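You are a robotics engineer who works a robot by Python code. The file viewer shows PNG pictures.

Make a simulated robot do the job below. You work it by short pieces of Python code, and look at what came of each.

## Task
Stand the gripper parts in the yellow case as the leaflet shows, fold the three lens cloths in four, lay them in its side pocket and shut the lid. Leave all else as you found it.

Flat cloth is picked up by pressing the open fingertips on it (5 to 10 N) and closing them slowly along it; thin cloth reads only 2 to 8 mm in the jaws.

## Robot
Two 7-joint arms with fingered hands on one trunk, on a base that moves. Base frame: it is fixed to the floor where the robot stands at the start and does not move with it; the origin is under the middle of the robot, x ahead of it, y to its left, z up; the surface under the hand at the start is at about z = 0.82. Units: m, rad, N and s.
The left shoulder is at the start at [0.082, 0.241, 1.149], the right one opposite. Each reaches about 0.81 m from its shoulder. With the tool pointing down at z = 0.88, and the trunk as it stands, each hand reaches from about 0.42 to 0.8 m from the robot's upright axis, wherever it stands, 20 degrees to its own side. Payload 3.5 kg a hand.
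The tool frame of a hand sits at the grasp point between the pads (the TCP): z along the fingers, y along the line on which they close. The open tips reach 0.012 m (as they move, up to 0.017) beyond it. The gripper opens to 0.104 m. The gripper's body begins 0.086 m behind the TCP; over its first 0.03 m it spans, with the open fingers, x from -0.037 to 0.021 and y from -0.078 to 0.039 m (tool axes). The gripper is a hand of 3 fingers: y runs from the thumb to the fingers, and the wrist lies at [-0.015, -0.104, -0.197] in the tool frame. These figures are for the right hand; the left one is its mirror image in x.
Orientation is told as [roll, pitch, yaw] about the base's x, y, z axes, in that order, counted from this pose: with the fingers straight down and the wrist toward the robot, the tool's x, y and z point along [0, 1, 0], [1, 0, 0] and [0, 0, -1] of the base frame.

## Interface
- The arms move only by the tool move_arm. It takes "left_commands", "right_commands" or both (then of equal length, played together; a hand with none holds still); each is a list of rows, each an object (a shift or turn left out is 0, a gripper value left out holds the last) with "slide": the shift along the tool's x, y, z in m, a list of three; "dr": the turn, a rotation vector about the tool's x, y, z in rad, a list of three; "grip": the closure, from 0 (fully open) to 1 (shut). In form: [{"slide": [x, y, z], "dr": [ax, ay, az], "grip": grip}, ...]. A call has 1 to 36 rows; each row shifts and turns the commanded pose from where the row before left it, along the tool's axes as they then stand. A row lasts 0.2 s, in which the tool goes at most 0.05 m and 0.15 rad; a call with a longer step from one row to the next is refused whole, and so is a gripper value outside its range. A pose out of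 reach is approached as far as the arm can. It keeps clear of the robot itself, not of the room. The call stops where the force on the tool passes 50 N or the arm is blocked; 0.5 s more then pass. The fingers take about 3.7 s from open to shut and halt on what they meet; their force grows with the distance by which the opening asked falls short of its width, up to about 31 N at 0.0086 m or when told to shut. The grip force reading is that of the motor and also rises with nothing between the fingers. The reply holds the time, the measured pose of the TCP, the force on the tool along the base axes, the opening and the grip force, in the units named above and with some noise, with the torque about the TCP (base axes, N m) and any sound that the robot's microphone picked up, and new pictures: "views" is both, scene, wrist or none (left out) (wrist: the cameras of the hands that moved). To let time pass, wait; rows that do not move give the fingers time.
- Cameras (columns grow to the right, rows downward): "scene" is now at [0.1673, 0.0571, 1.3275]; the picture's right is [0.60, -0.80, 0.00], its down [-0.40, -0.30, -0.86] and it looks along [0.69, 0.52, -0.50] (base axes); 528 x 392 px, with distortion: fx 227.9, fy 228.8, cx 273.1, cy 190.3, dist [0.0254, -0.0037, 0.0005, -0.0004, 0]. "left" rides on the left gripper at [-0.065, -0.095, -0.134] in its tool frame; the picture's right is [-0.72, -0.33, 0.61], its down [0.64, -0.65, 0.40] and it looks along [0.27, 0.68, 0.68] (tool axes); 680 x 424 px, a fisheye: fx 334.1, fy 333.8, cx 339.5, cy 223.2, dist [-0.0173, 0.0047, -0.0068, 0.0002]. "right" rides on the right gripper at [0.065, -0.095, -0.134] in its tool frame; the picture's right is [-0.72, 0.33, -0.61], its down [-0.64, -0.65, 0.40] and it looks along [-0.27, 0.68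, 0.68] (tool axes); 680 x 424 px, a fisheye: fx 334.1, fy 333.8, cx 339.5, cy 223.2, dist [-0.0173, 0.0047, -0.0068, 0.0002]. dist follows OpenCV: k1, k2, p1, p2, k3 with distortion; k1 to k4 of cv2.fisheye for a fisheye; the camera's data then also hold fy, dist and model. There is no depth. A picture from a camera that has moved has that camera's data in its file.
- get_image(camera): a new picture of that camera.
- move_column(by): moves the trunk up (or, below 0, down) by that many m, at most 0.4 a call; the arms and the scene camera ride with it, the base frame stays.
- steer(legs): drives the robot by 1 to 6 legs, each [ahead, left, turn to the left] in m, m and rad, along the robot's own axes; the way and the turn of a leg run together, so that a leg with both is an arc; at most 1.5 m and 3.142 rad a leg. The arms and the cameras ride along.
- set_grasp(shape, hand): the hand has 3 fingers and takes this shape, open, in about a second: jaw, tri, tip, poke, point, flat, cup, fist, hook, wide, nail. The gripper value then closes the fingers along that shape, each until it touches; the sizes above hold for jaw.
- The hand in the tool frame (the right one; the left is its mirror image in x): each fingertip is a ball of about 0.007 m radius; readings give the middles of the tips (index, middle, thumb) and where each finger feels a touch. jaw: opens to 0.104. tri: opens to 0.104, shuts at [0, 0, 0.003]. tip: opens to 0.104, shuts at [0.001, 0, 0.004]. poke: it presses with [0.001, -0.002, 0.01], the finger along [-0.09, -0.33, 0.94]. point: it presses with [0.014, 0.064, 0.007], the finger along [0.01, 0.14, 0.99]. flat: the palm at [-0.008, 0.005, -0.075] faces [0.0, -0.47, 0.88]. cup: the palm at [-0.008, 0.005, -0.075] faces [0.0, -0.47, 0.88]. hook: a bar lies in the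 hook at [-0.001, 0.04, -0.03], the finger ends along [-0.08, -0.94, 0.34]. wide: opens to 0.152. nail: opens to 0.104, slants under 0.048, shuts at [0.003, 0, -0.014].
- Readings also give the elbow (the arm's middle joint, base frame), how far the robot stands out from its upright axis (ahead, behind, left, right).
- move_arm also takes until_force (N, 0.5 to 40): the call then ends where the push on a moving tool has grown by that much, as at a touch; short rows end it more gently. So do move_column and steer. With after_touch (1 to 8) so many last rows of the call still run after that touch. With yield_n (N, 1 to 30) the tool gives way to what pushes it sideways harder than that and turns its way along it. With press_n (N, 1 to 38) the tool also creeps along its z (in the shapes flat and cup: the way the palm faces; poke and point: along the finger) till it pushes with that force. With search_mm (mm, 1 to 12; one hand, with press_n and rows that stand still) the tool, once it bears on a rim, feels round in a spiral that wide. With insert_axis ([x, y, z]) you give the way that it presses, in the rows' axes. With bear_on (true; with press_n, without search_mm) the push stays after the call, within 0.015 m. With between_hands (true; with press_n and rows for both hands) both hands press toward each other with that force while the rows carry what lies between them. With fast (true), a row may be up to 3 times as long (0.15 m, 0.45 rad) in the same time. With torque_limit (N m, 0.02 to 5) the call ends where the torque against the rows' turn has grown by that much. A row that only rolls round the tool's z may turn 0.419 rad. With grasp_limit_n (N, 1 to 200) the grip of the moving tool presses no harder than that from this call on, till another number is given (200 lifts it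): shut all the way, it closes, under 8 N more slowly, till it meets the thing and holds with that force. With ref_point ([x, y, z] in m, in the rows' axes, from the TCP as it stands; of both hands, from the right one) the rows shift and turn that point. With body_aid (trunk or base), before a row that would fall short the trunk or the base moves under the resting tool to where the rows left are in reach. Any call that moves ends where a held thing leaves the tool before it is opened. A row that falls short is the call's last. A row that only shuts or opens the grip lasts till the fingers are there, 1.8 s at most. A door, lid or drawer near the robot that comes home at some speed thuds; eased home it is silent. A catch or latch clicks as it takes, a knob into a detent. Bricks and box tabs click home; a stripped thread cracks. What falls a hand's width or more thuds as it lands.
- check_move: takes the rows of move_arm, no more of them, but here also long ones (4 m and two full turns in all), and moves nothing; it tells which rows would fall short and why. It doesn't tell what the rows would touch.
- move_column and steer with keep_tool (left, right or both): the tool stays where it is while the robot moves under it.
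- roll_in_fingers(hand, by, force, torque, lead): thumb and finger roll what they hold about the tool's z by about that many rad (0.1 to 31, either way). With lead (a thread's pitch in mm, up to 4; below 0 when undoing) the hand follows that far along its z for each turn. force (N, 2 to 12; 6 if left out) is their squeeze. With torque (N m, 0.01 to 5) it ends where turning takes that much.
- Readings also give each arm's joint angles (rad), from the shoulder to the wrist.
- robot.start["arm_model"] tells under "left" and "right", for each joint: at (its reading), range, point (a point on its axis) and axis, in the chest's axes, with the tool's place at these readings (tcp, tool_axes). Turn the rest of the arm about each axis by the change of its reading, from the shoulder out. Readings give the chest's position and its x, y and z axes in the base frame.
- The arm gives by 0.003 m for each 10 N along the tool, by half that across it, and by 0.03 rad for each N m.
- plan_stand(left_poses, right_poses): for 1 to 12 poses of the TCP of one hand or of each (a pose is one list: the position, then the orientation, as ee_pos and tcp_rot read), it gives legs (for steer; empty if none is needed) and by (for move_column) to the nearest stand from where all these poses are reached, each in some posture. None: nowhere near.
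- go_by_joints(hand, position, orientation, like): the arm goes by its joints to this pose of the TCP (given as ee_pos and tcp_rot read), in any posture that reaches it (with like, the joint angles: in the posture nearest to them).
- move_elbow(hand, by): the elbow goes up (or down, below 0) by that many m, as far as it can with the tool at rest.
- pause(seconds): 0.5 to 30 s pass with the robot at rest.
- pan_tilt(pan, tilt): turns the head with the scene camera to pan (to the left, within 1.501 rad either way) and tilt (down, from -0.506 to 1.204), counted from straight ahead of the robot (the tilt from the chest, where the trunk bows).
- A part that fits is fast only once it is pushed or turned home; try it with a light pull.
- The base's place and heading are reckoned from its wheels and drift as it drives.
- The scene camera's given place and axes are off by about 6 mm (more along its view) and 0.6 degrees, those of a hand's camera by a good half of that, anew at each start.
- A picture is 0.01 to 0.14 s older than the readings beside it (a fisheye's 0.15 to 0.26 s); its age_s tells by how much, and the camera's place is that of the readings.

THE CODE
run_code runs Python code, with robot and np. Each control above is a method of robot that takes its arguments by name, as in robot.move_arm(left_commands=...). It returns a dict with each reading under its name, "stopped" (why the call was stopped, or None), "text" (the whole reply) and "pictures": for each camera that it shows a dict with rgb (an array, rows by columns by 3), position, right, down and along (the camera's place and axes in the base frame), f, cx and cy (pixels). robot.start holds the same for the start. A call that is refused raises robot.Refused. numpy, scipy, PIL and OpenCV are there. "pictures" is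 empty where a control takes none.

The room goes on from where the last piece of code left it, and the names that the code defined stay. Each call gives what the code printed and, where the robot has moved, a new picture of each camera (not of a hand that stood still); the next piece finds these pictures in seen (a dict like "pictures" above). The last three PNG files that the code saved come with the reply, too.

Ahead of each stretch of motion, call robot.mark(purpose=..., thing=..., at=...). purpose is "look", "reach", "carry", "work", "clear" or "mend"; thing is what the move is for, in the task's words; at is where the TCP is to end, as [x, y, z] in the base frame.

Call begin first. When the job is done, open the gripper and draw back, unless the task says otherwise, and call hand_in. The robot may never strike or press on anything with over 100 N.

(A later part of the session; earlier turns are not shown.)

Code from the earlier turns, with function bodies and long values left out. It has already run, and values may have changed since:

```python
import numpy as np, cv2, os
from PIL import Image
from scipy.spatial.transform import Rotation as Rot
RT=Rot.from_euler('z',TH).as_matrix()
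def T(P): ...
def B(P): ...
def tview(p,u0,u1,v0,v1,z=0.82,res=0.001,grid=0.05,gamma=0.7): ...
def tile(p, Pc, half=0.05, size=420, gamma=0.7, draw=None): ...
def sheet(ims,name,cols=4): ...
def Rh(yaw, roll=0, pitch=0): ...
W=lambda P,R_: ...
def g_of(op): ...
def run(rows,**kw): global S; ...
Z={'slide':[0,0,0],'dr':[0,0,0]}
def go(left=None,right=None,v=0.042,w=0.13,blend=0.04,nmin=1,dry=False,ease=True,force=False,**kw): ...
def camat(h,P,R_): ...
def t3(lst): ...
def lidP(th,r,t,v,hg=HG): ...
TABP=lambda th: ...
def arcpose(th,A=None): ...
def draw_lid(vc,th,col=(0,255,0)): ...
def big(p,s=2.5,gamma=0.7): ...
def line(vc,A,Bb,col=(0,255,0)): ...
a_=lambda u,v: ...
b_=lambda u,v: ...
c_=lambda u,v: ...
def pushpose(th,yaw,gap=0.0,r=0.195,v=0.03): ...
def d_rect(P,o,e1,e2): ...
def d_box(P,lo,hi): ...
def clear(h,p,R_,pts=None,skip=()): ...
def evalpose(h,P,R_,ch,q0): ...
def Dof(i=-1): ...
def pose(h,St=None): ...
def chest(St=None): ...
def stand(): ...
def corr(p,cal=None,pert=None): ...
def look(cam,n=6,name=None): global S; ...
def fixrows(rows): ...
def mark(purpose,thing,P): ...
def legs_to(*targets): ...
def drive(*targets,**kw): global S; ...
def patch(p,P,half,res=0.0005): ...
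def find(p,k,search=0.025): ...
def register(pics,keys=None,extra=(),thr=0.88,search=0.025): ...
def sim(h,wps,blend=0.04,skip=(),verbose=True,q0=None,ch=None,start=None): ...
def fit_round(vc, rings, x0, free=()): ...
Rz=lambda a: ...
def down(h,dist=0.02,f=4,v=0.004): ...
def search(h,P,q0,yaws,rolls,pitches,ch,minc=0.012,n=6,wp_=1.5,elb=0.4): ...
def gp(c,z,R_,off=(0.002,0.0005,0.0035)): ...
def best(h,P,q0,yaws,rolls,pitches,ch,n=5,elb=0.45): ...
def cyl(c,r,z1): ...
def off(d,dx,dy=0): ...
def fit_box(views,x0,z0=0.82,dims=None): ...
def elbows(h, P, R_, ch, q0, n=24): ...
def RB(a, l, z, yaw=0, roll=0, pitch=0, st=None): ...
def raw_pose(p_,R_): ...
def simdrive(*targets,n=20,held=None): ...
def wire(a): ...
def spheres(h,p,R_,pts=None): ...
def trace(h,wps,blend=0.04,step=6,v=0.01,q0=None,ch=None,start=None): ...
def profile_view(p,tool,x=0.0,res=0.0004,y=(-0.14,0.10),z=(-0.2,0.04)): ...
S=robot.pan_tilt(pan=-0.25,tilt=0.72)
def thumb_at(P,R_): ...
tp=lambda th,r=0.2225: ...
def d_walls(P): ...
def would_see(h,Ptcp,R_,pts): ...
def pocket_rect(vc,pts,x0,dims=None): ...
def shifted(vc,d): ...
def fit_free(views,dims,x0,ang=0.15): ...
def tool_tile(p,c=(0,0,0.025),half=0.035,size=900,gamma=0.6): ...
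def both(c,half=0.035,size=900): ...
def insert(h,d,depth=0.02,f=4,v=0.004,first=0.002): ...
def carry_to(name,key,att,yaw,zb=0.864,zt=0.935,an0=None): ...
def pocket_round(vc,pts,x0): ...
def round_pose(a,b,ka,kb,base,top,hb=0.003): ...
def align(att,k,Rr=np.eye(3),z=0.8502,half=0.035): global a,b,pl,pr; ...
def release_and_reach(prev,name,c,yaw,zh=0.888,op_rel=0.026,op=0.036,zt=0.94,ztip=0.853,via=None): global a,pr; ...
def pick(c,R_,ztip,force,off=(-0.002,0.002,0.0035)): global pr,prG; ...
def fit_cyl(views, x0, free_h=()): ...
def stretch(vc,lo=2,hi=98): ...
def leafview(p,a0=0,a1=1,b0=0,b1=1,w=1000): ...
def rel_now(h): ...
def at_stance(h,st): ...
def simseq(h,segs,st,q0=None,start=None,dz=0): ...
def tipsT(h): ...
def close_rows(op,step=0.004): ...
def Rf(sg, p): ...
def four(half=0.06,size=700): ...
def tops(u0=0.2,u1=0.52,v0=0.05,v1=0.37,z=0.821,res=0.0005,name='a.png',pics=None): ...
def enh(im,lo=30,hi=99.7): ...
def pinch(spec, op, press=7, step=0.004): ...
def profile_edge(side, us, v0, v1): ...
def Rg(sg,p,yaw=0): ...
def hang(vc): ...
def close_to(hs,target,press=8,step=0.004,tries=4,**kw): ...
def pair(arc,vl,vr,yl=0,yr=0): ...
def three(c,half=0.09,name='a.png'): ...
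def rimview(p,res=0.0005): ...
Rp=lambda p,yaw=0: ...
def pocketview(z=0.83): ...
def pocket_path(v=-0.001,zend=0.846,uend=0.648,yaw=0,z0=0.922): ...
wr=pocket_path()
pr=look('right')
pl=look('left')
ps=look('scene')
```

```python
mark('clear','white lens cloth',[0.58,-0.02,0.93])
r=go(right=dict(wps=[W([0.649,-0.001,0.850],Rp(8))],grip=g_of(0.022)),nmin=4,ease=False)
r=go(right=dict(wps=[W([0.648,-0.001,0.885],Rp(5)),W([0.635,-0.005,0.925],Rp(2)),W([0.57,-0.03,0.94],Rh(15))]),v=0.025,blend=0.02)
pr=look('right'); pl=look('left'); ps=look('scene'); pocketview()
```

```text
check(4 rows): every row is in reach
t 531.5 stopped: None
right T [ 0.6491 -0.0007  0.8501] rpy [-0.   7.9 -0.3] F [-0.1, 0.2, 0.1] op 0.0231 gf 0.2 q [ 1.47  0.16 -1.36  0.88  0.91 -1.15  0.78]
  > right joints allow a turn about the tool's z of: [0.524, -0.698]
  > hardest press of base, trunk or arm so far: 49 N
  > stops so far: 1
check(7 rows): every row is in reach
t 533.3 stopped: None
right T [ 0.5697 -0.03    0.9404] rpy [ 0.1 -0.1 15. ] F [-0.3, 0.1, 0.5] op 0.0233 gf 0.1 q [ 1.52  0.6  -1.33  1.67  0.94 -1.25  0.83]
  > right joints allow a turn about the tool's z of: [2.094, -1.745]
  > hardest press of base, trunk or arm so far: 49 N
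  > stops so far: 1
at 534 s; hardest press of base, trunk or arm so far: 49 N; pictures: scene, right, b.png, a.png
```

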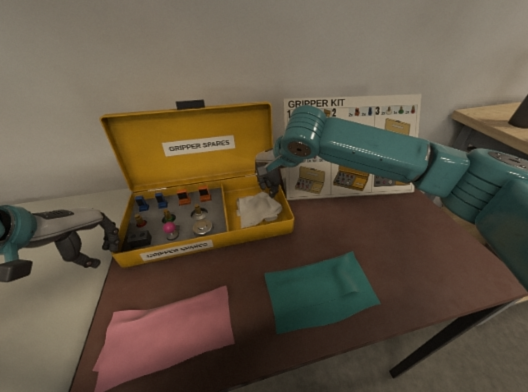

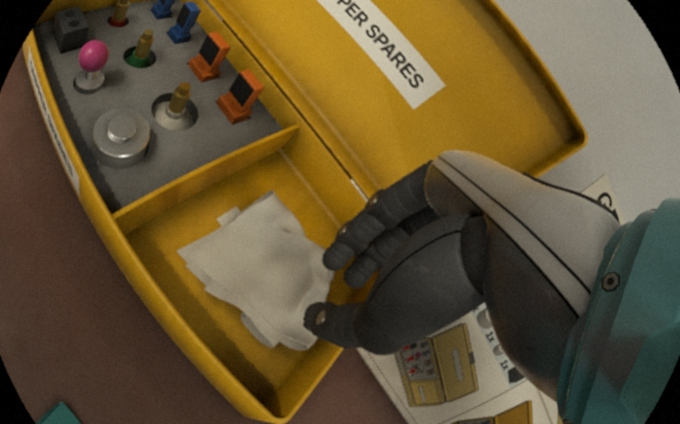

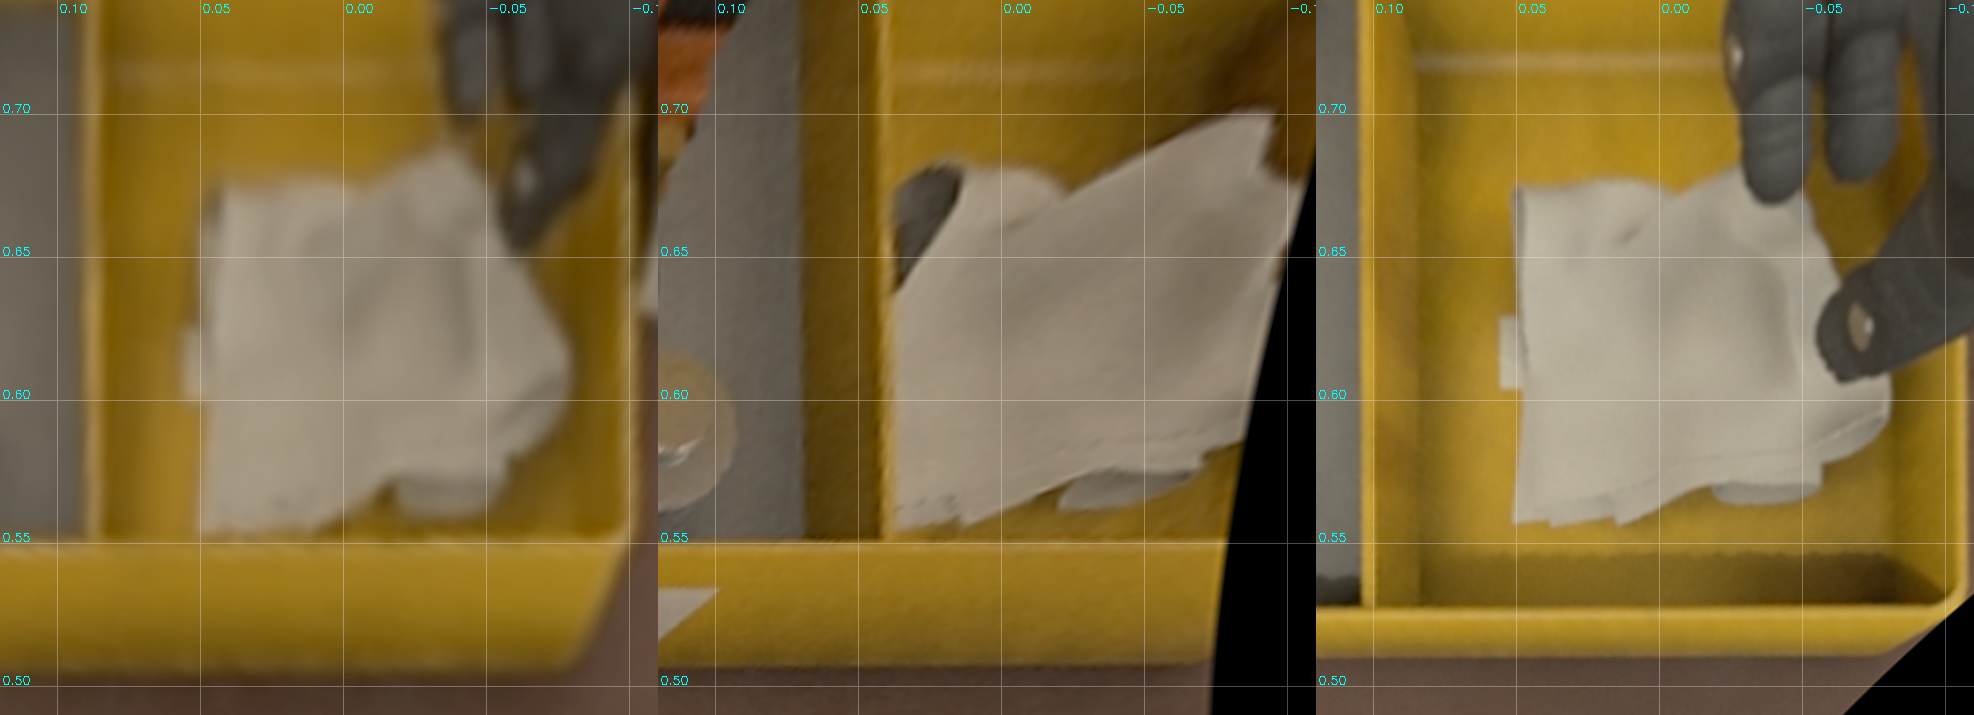

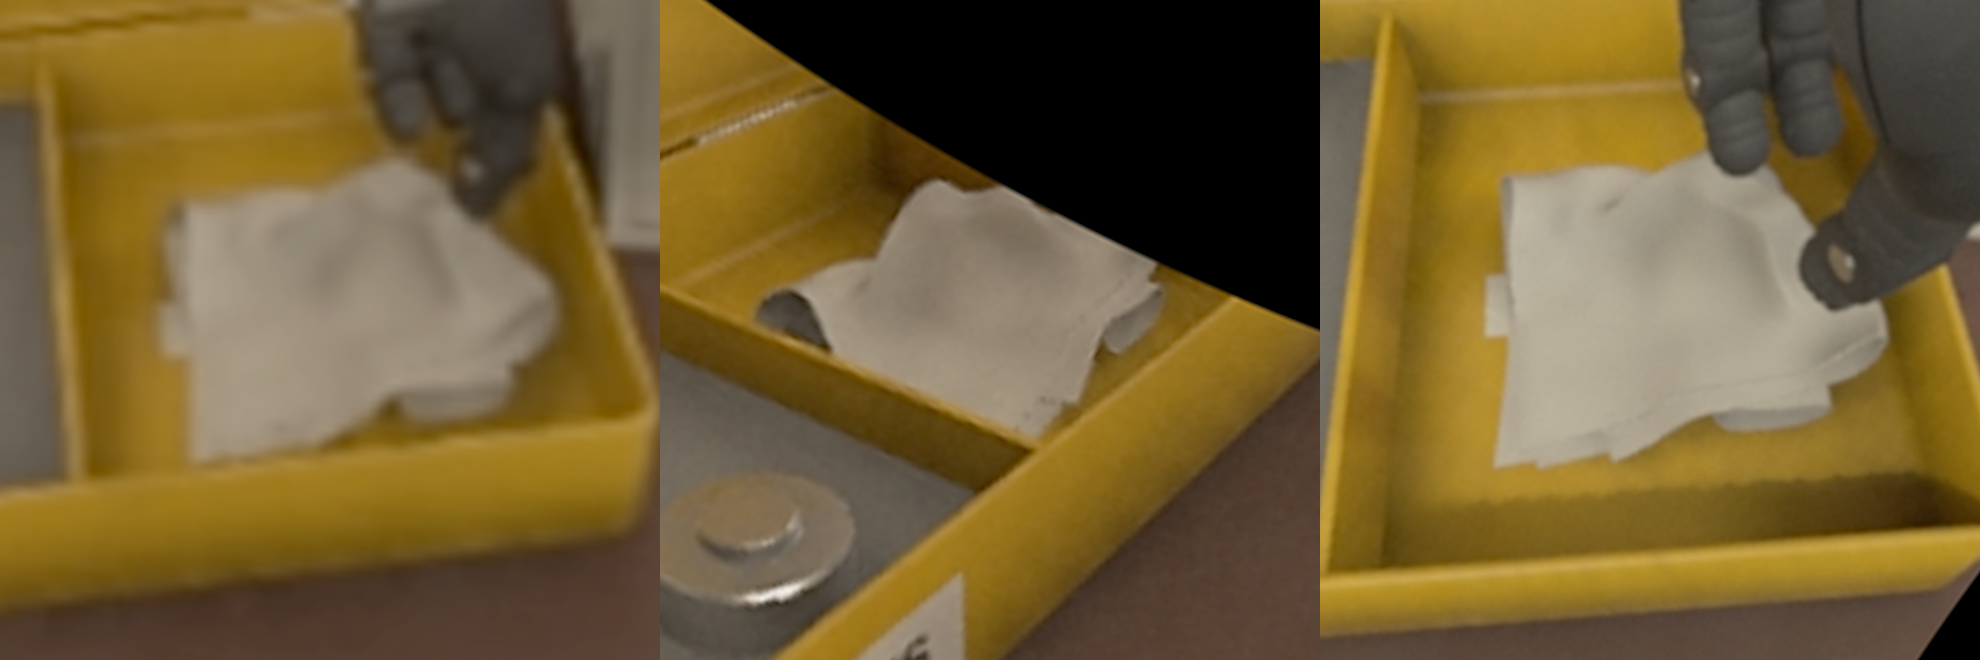

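```python
tS,tL,tR=[tile(p,B([0.6,0.0,0.835]),0.11,660) for p in(ps,pl,pr)]
print('closed corner top',t3([(tS,(395,160)),(tL,(280,182))]))
print('open-side loop top',t3([(tS,(185,203)),(tL,(135,290)),(tR,(190,178))]))
print('open corner',t3([(tL,(402,402)),(tR,(295,460))]))
Image.fromarray(tview(ps,0.22,0.45,-0.26,0.38,0.823,0.0004)).save('a.png')
```

```text
closed corner top (array([ 0.6447, -0.029 ,  0.8668]), [0.0005, 0.0005])
open-side loop top (array([0.6484, 0.0431, 0.8544]), [0.0005, 0.0024, 0.0029])
open corner (array([0.5587, 0.0144, 0.829 ]), [0.0016, 0.0016])
at 534 s; hardest press of base, trunk or arm so far: 49 N; pictures: a.png
```

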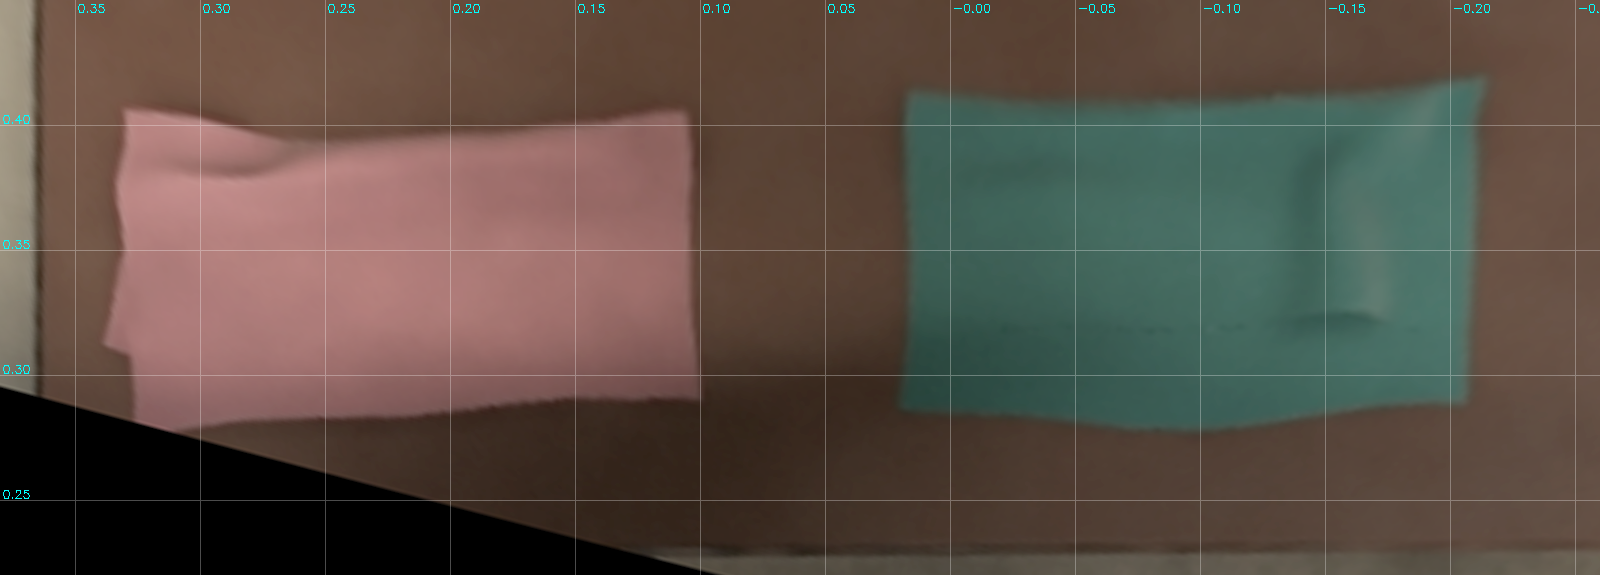

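```python
mark('work','white lens cloth',[0.648,-0.026,0.845])
r=go(right=dict(wps=[W([0.625,-0.027,0.915],Rh(5)),W([0.640,-0.027,0.885],Rh(0))],grip=g_of(0.012)),v=0.03,blend=0.015)
r=go(right=dict(wps=[W([0.646,-0.027,0.86],Rh(0)),W([0.652,-0.027,0.838],Rh(0))]),v=0.005,ease=False,blend=0.003,until_force=4)
pr=look('right'); a=tile(pr,B([0.63,-0.01,0.84]),0.09,660)
r=go(right=dict(wps=[W([0.65,-0.027,0.875],Rh(0)),W([0.642,0.0,0.895],Rh(0)),W([0.640,0.032,0.888],Rh(0))]),v=0.025,blend=0.012)
pr=look('right'); pl=look('left'); ps=look('scene'); pocketview()
```

```text
check(5 rows): every row is in reach
t 535.1 stopped: None
right T [ 0.6403 -0.027   0.8848] rpy [0.1 0.3 0.3] F [-0.6, -0.1, 0.7] op 0.0124 gf 0.1 q [ 1.48  0.37 -1.38  1.24  0.81 -1.17  0.94]
  > right joints allow a turn about the tool's z of: [1.047, -1.222]
  > hardest press of base, trunk or arm so far: 49 N
  > stops so far: 1
check(10 rows): every row is in reach
t 537.9 stopped: stopped in row 10 (right hand): the force on the tool changed by as much as was asked; the commanded pose now lies on the row's line, as far along as the tool got
right T [ 0.6513 -0.027   0.8426] rpy [ 0.  -0.2  0.3] F [-0.4, 0.0, 2.0] op 0.0124 gf 0.0 q [ 1.42  0.32 -1.39  1.12  0.76 -1.07  0.92]
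  > right joints allow a turn about the tool's z of: [0.873, -1.047]
  > hardest press of base, trunk or arm so far: 49 N
  > stops so far: 1
  > stopped in row 10 (right hand): the force on the tool changed by as much as was asked; the commanded pose now lies on the row's line, as far along as the tool got
check(6 rows): every row is in reach
t 540.1 stopped: None
right T [0.6395 0.0323 0.8874] rpy [-0.1 -0.1 -0.3] F [0.0, -0.1, 0.5] op 0.0122 gf 0.1 q [ 1.48  0.2  -1.35  1.14  0.74 -1.22  1.  ]
  > right joints allow a turn about the tool's z of: [0.873, -1.222]
  > hardest press of base, trunk or arm so far: 49 N
  > stops so far: 1
at 541 s; hardest press of base, trunk or arm so far: 49 N; pictures: scene, right, b.png, a.png
```

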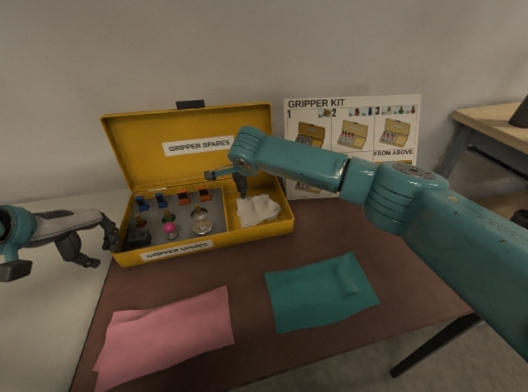

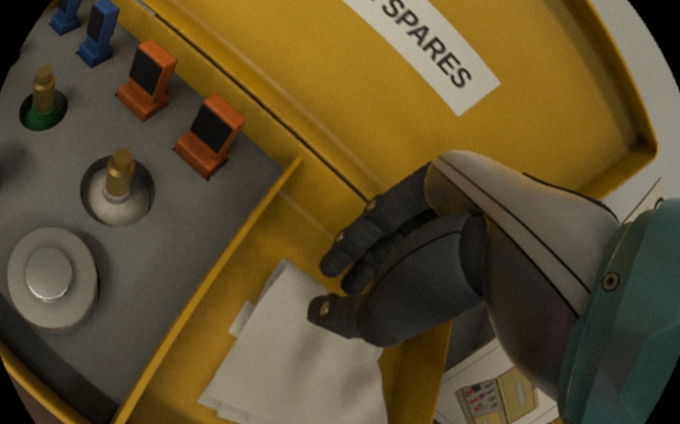

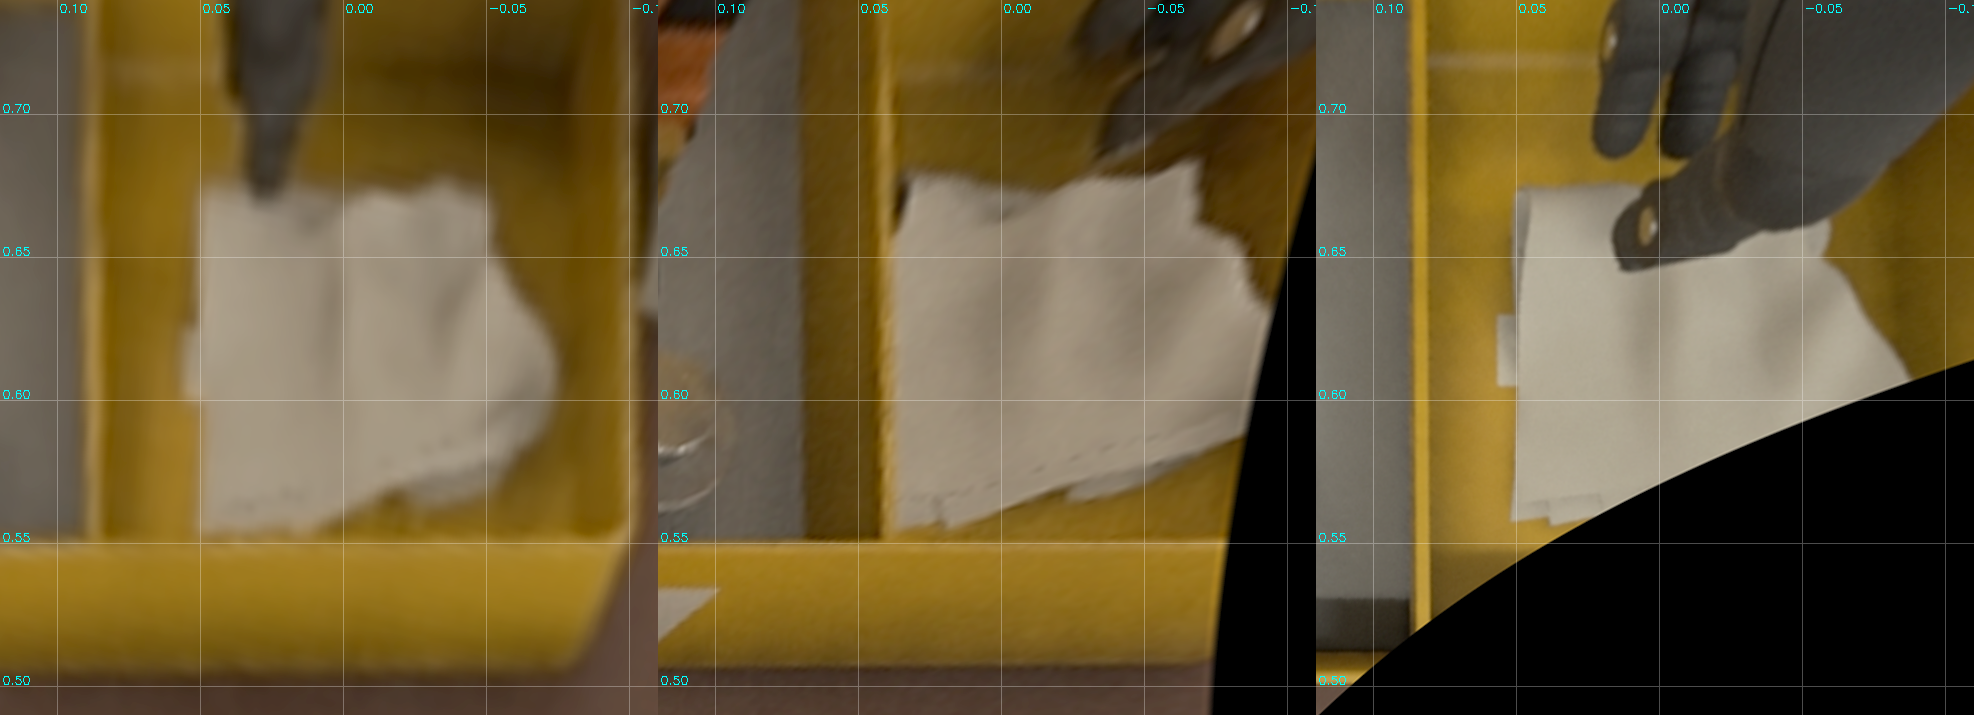

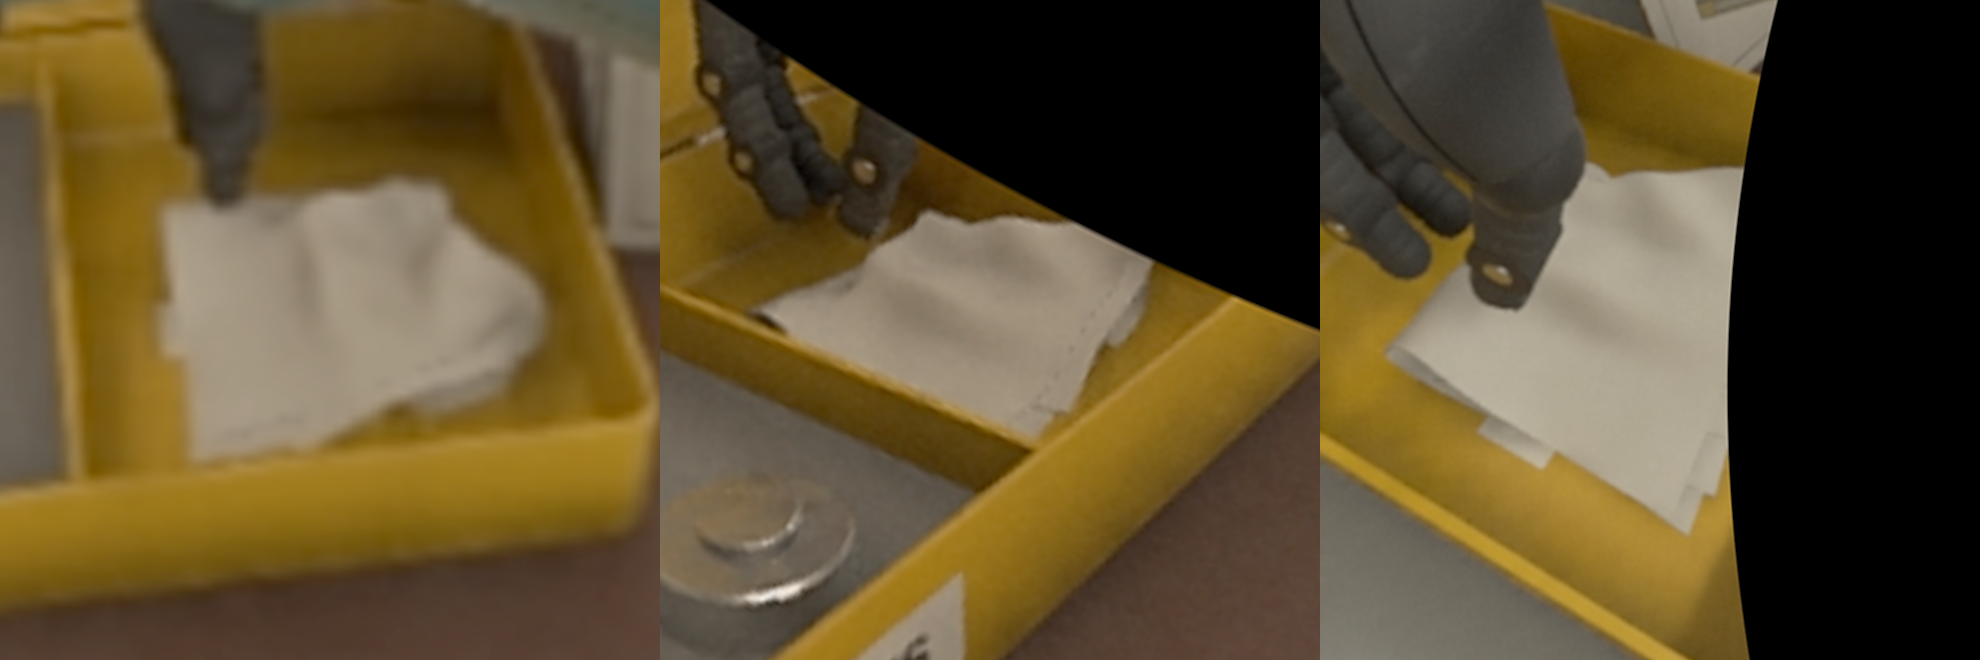

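```python
tS,tL=[tile(p,B([0.6,0.0,0.835]),0.11,660) for p in(ps,pl)]
print('closed corner top',t3([(tS,(398,183)),(tL,(270,212))]))
RTe=Rh(90.5,0,-0.5); PT=np.array([0.350,-0.101,0.838])
wr=[W([0.62,0.02,0.925],Rh(3)),W([0.50,-0.04,0.935],Rh(35)),W(PT+[0.01,0,0.05],Rh(84)),W(PT+[0,0,0.012],RTe),W(PT,RTe)]
sim('right',wr,0.025)
mark('reach','teal lens cloth',PT)
r=go(right=dict(wps=wr,grip=g_of(0.062),gfrom=0.15),blend=0.025,v=0.04,w=0.14)
pr=look('right'); ps=look('scene')
print(T(np.array(S['right_elbow'])),tipsT('right').round(4))
tops(0.23,0.45,-0.25,0.06,0.823,0.0005,'b.png',pics=(ps,pr,pr))
```

```text
closed corner top (array([ 0.6508, -0.0312,  0.8518]), [0.0003, 0.0003])
sim err 0.000 mg 0.38 [ 1.18  1.13 -1.34  2.08  1.7  -0.95 -0.83] {'table': (0.024, 'finger', [0.35, -0.1, 0.84])}
check(14 rows): every row is in reach
t 544.4 stopped: None
right T [ 0.3507 -0.1003  0.8387] rpy [-0.1 -0.3 90.4] F [-0.3, 0.0, 0.3] op 0.0603 gf 0.0 q [ 1.19  1.13 -1.34  2.08  1.7  -0.95 -0.82]
  > right joints allow a turn about the tool's z of: [1.396, -2.967]
  > hardest press of base, trunk or arm so far: 49 N
  > stops so far: 1
[ 0.1521 -0.4046  1.08  ] [[ 0.3451 -0.062   0.8346]
 [ 0.3619 -0.0625  0.8347]
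 [ 0.3515 -0.1398  0.8351]]
at 545 s; hardest press of base, trunk or arm so far: 49 N; pictures: scene, right, b.png
```

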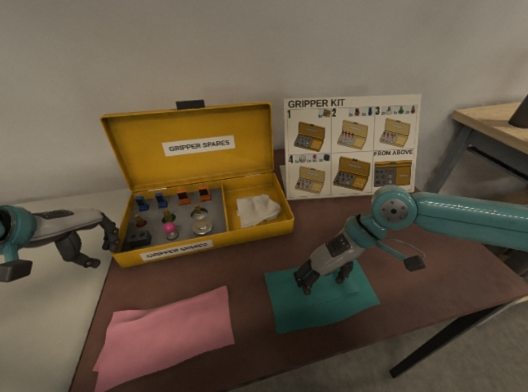

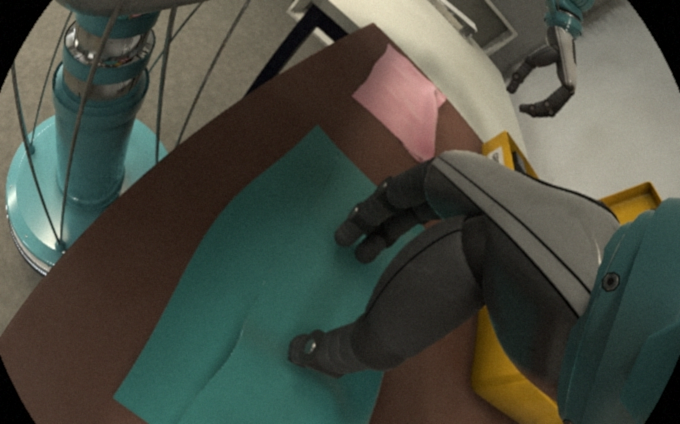

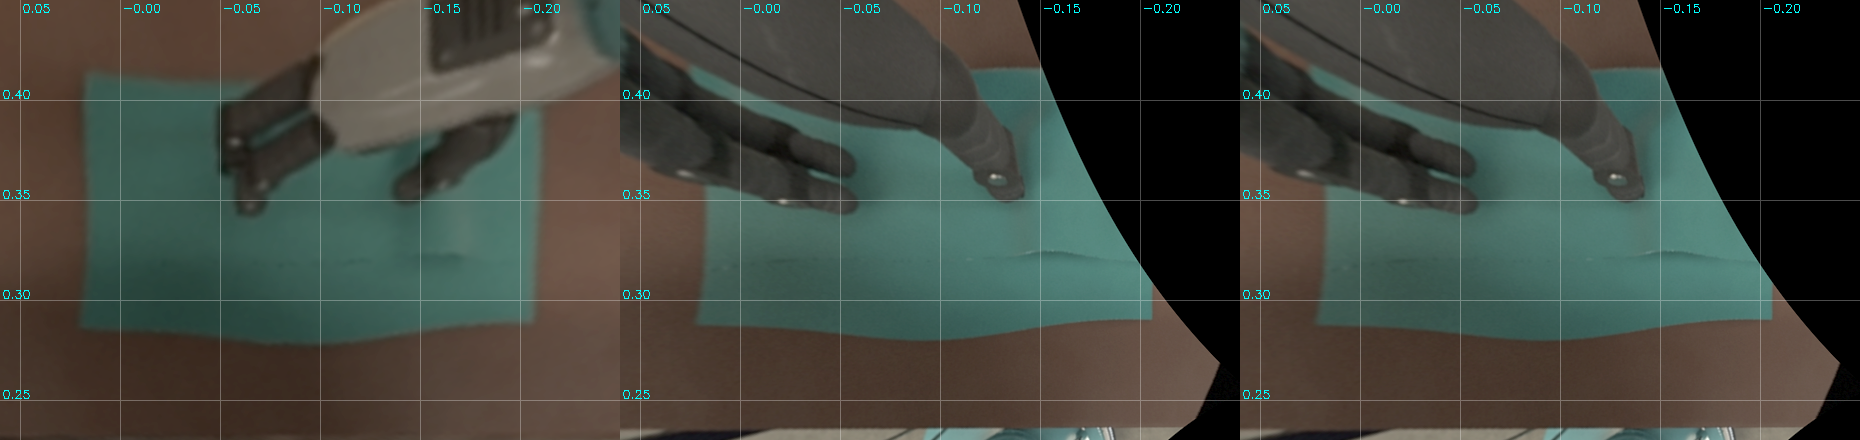

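```python
mark('work','teal lens cloth',[0.35,-0.101,0.834])
r=run({'right':[dict(Z),dict(Z),dict(Z),dict(Z,grip=1.0),dict(Z),dict(Z),dict(Z),dict(Z)]},press_n=9,grasp_limit_n=28)
pr=look('right'); ps=look('scene')
sheet([tile(p,B([0.35,-0.1,0.83]),0.1,800) for p in(ps,pr)],'a.png',2); tops(0.23,0.45,-0.25,0.06,0.823,0.0005,'b.png',pics=(ps,pr,pr)); print(tipsT('right').round(4))
```

```text
t 549.5 stopped: None
right T [ 0.351  -0.0994  0.8335] rpy [-0.3 -0.3 90.4] F [-0.9, -0.6, 9.0] op 0.0 gf 27.5 q [ 1.17  1.13 -1.34  2.07  1.69 -0.94 -0.82]
  > left_mean force: [0.27, 0.18, 0.14]
  > right_mean force: [-0.26, -0.58, 8.2]
  > right joints allow a turn about the tool's z of: [2.094, -2.967]
  > hardest press of base, trunk or arm so far: 49 N
  > stops so far: 1
[[ 0.3457 -0.0983  0.8291]
 [ 0.362  -0.0969  0.8294]
 [ 0.3521 -0.112   0.8307]]
at 550 s; hardest press of base, trunk or arm so far: 49 N; pictures: scene, right, a.png, b.png
```

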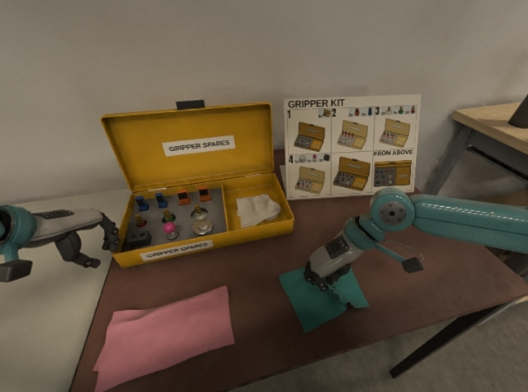

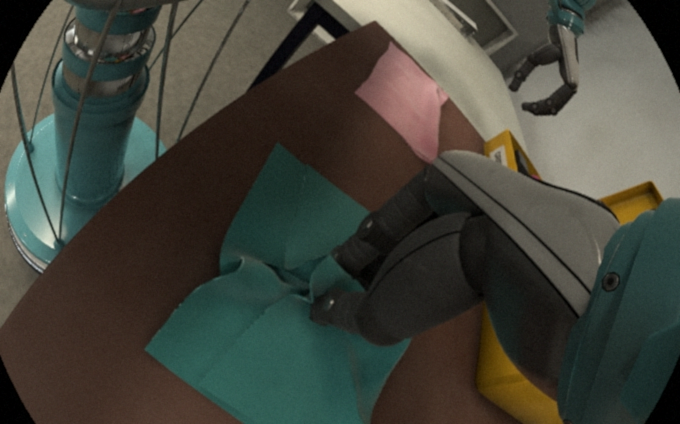

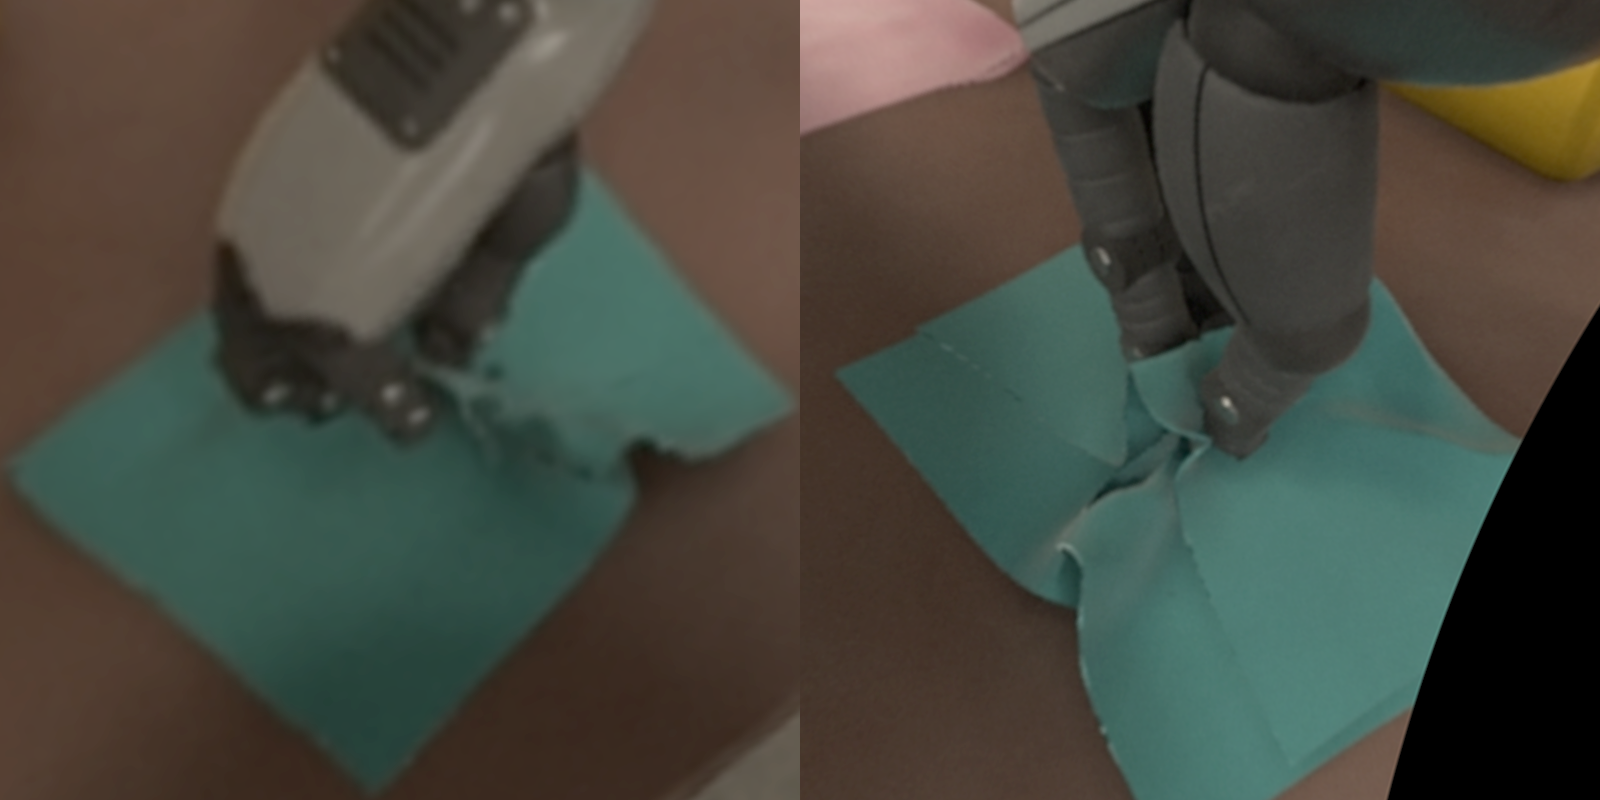

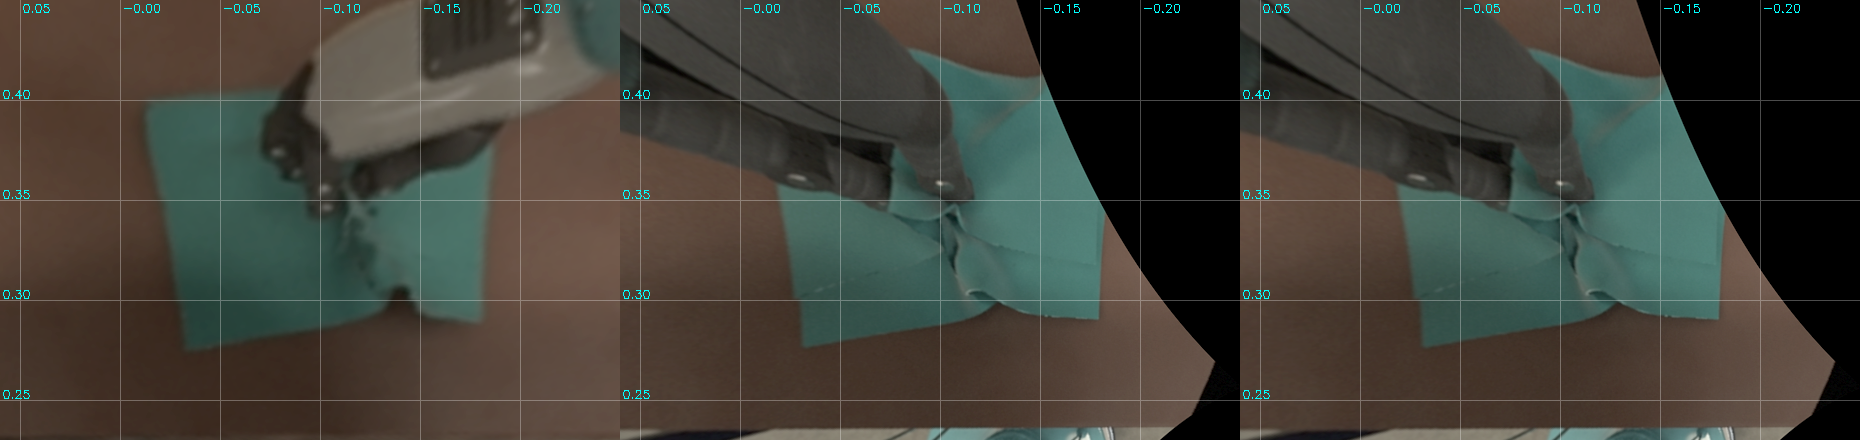

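```python
mark('work','teal lens cloth',[0.355,-0.1,0.95])
r=go(right=dict(wps=[W([0.351,-0.0995,0.88],RTe),W([0.357,-0.097,0.955],RTe)]),v=0.02,blend=0.01)
mark('carry','teal lens cloth',[0.62,0.0,0.86])
wr=[W([0.40,-0.05,0.97],Rh(45)),W([0.452,0.0,0.95],Rp(5))]; sim('right',wr,0.03)
r=go(right=dict(wps=wr),v=0.03,w=0.13,blend=0.03)
pr=look('right'); pl=look('left'); ps=look('scene'); three([0.45,0.0,0.90],0.1)
```

```text
check(8 rows): every row is in reach
t 552.6 stopped: None
right T [ 0.3567 -0.0978  0.9505] rpy [ 0.2 -0.4 90.4] F [0.0, -0.1, 0.0] op 0.0 gf 27.8 q [ 1.38  1.14 -1.17  2.14  1.87 -1.18 -0.67]
  > right joints allow a turn about the tool's z of: [0.873, -2.967]
  > hardest press of base, trunk or arm so far: 49 N
  > stops so far: 1
sim err 0.000 mg 0.22 [ 1.54  0.56 -1.35  2.08  0.92 -1.68  1.41] {}
check(14 rows): every row is in reach
t 556.3 stopped: None
right T [0.4522 0.0005 0.95  ] rpy [-0.1  4.8  0.3] F [-0.1, -0.2, 0.5] op 0.0 gf 27.9 q [ 1.54  0.56 -1.36  2.08  0.92 -1.68  1.41]
  > right joints allow a turn about the tool's z of: [1.92, -3.84]
  > hardest press of base, trunk or arm so far: 49 N
  > stops so far: 1
at 557 s; hardest press of base, trunk or arm so far: 49 N; pictures: scene, right, a.png
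```

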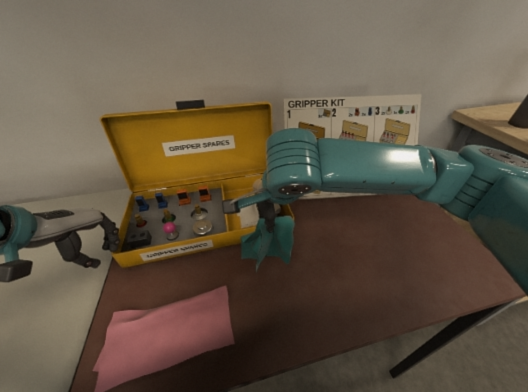

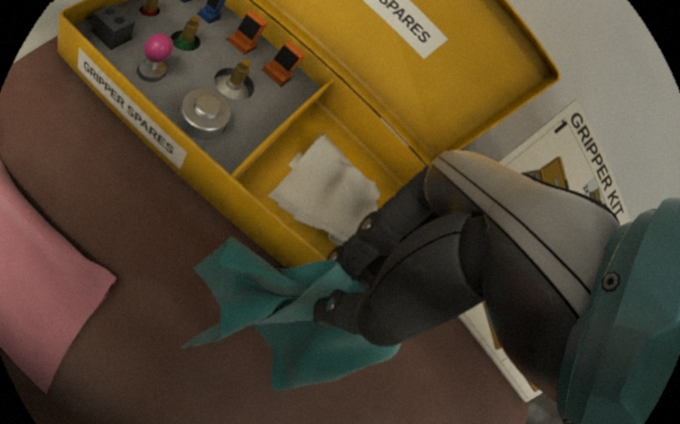

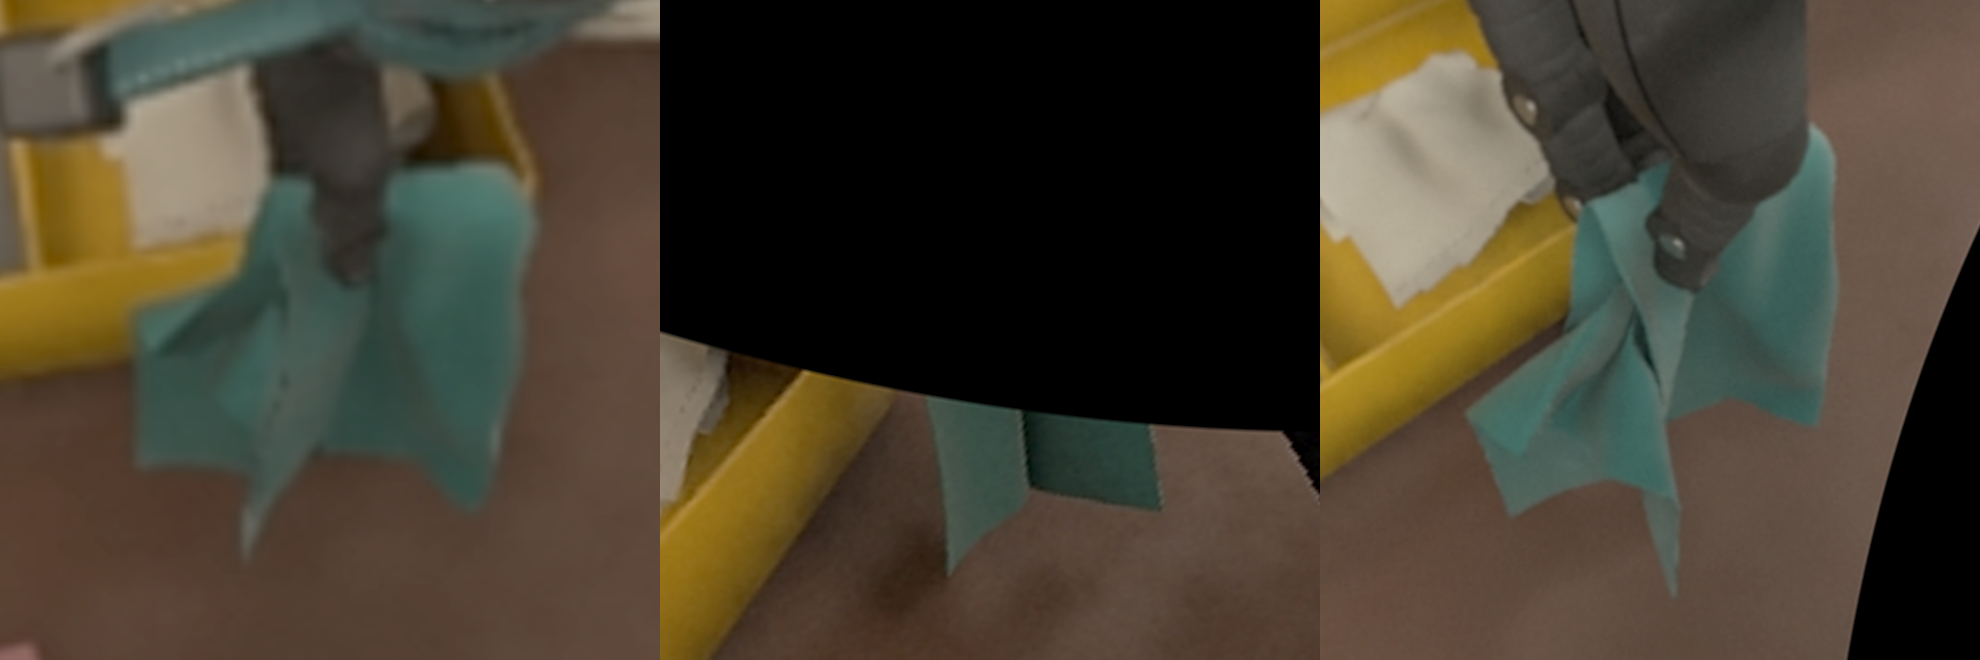

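```python
print(pose('right'),pose('left'))
ps=look('scene');pl=look('left');pr=look('right')
from PIL import Image
Image.fromarray(ps['rgb']).resize((1056,784)).save('s.png')
Image.fromarray(pl['rgb']).resize((1360,848)).save('l.png')
Image.fromarray(pr['rgb']).resize((1360,848)).save('r.png')
```

```text
(array([0.4165, 0.1757, 0.9499]), array([[-0.3934,  0.9163, -0.0753],
       [ 0.9194,  0.3921, -0.0322],
       [-0.    , -0.0819, -0.9966]])) (array([0.3091, 0.4796, 0.9297]), array([[ 0.1105,  0.9939,  0.0028],
       [ 0.9939, -0.1105, -0.0023],
       [-0.002 ,  0.003 , -1.    ]]))
at 557 s; hardest press of base, trunk or arm so far: 49 N; pictures: s.png, l.png, r.png
```

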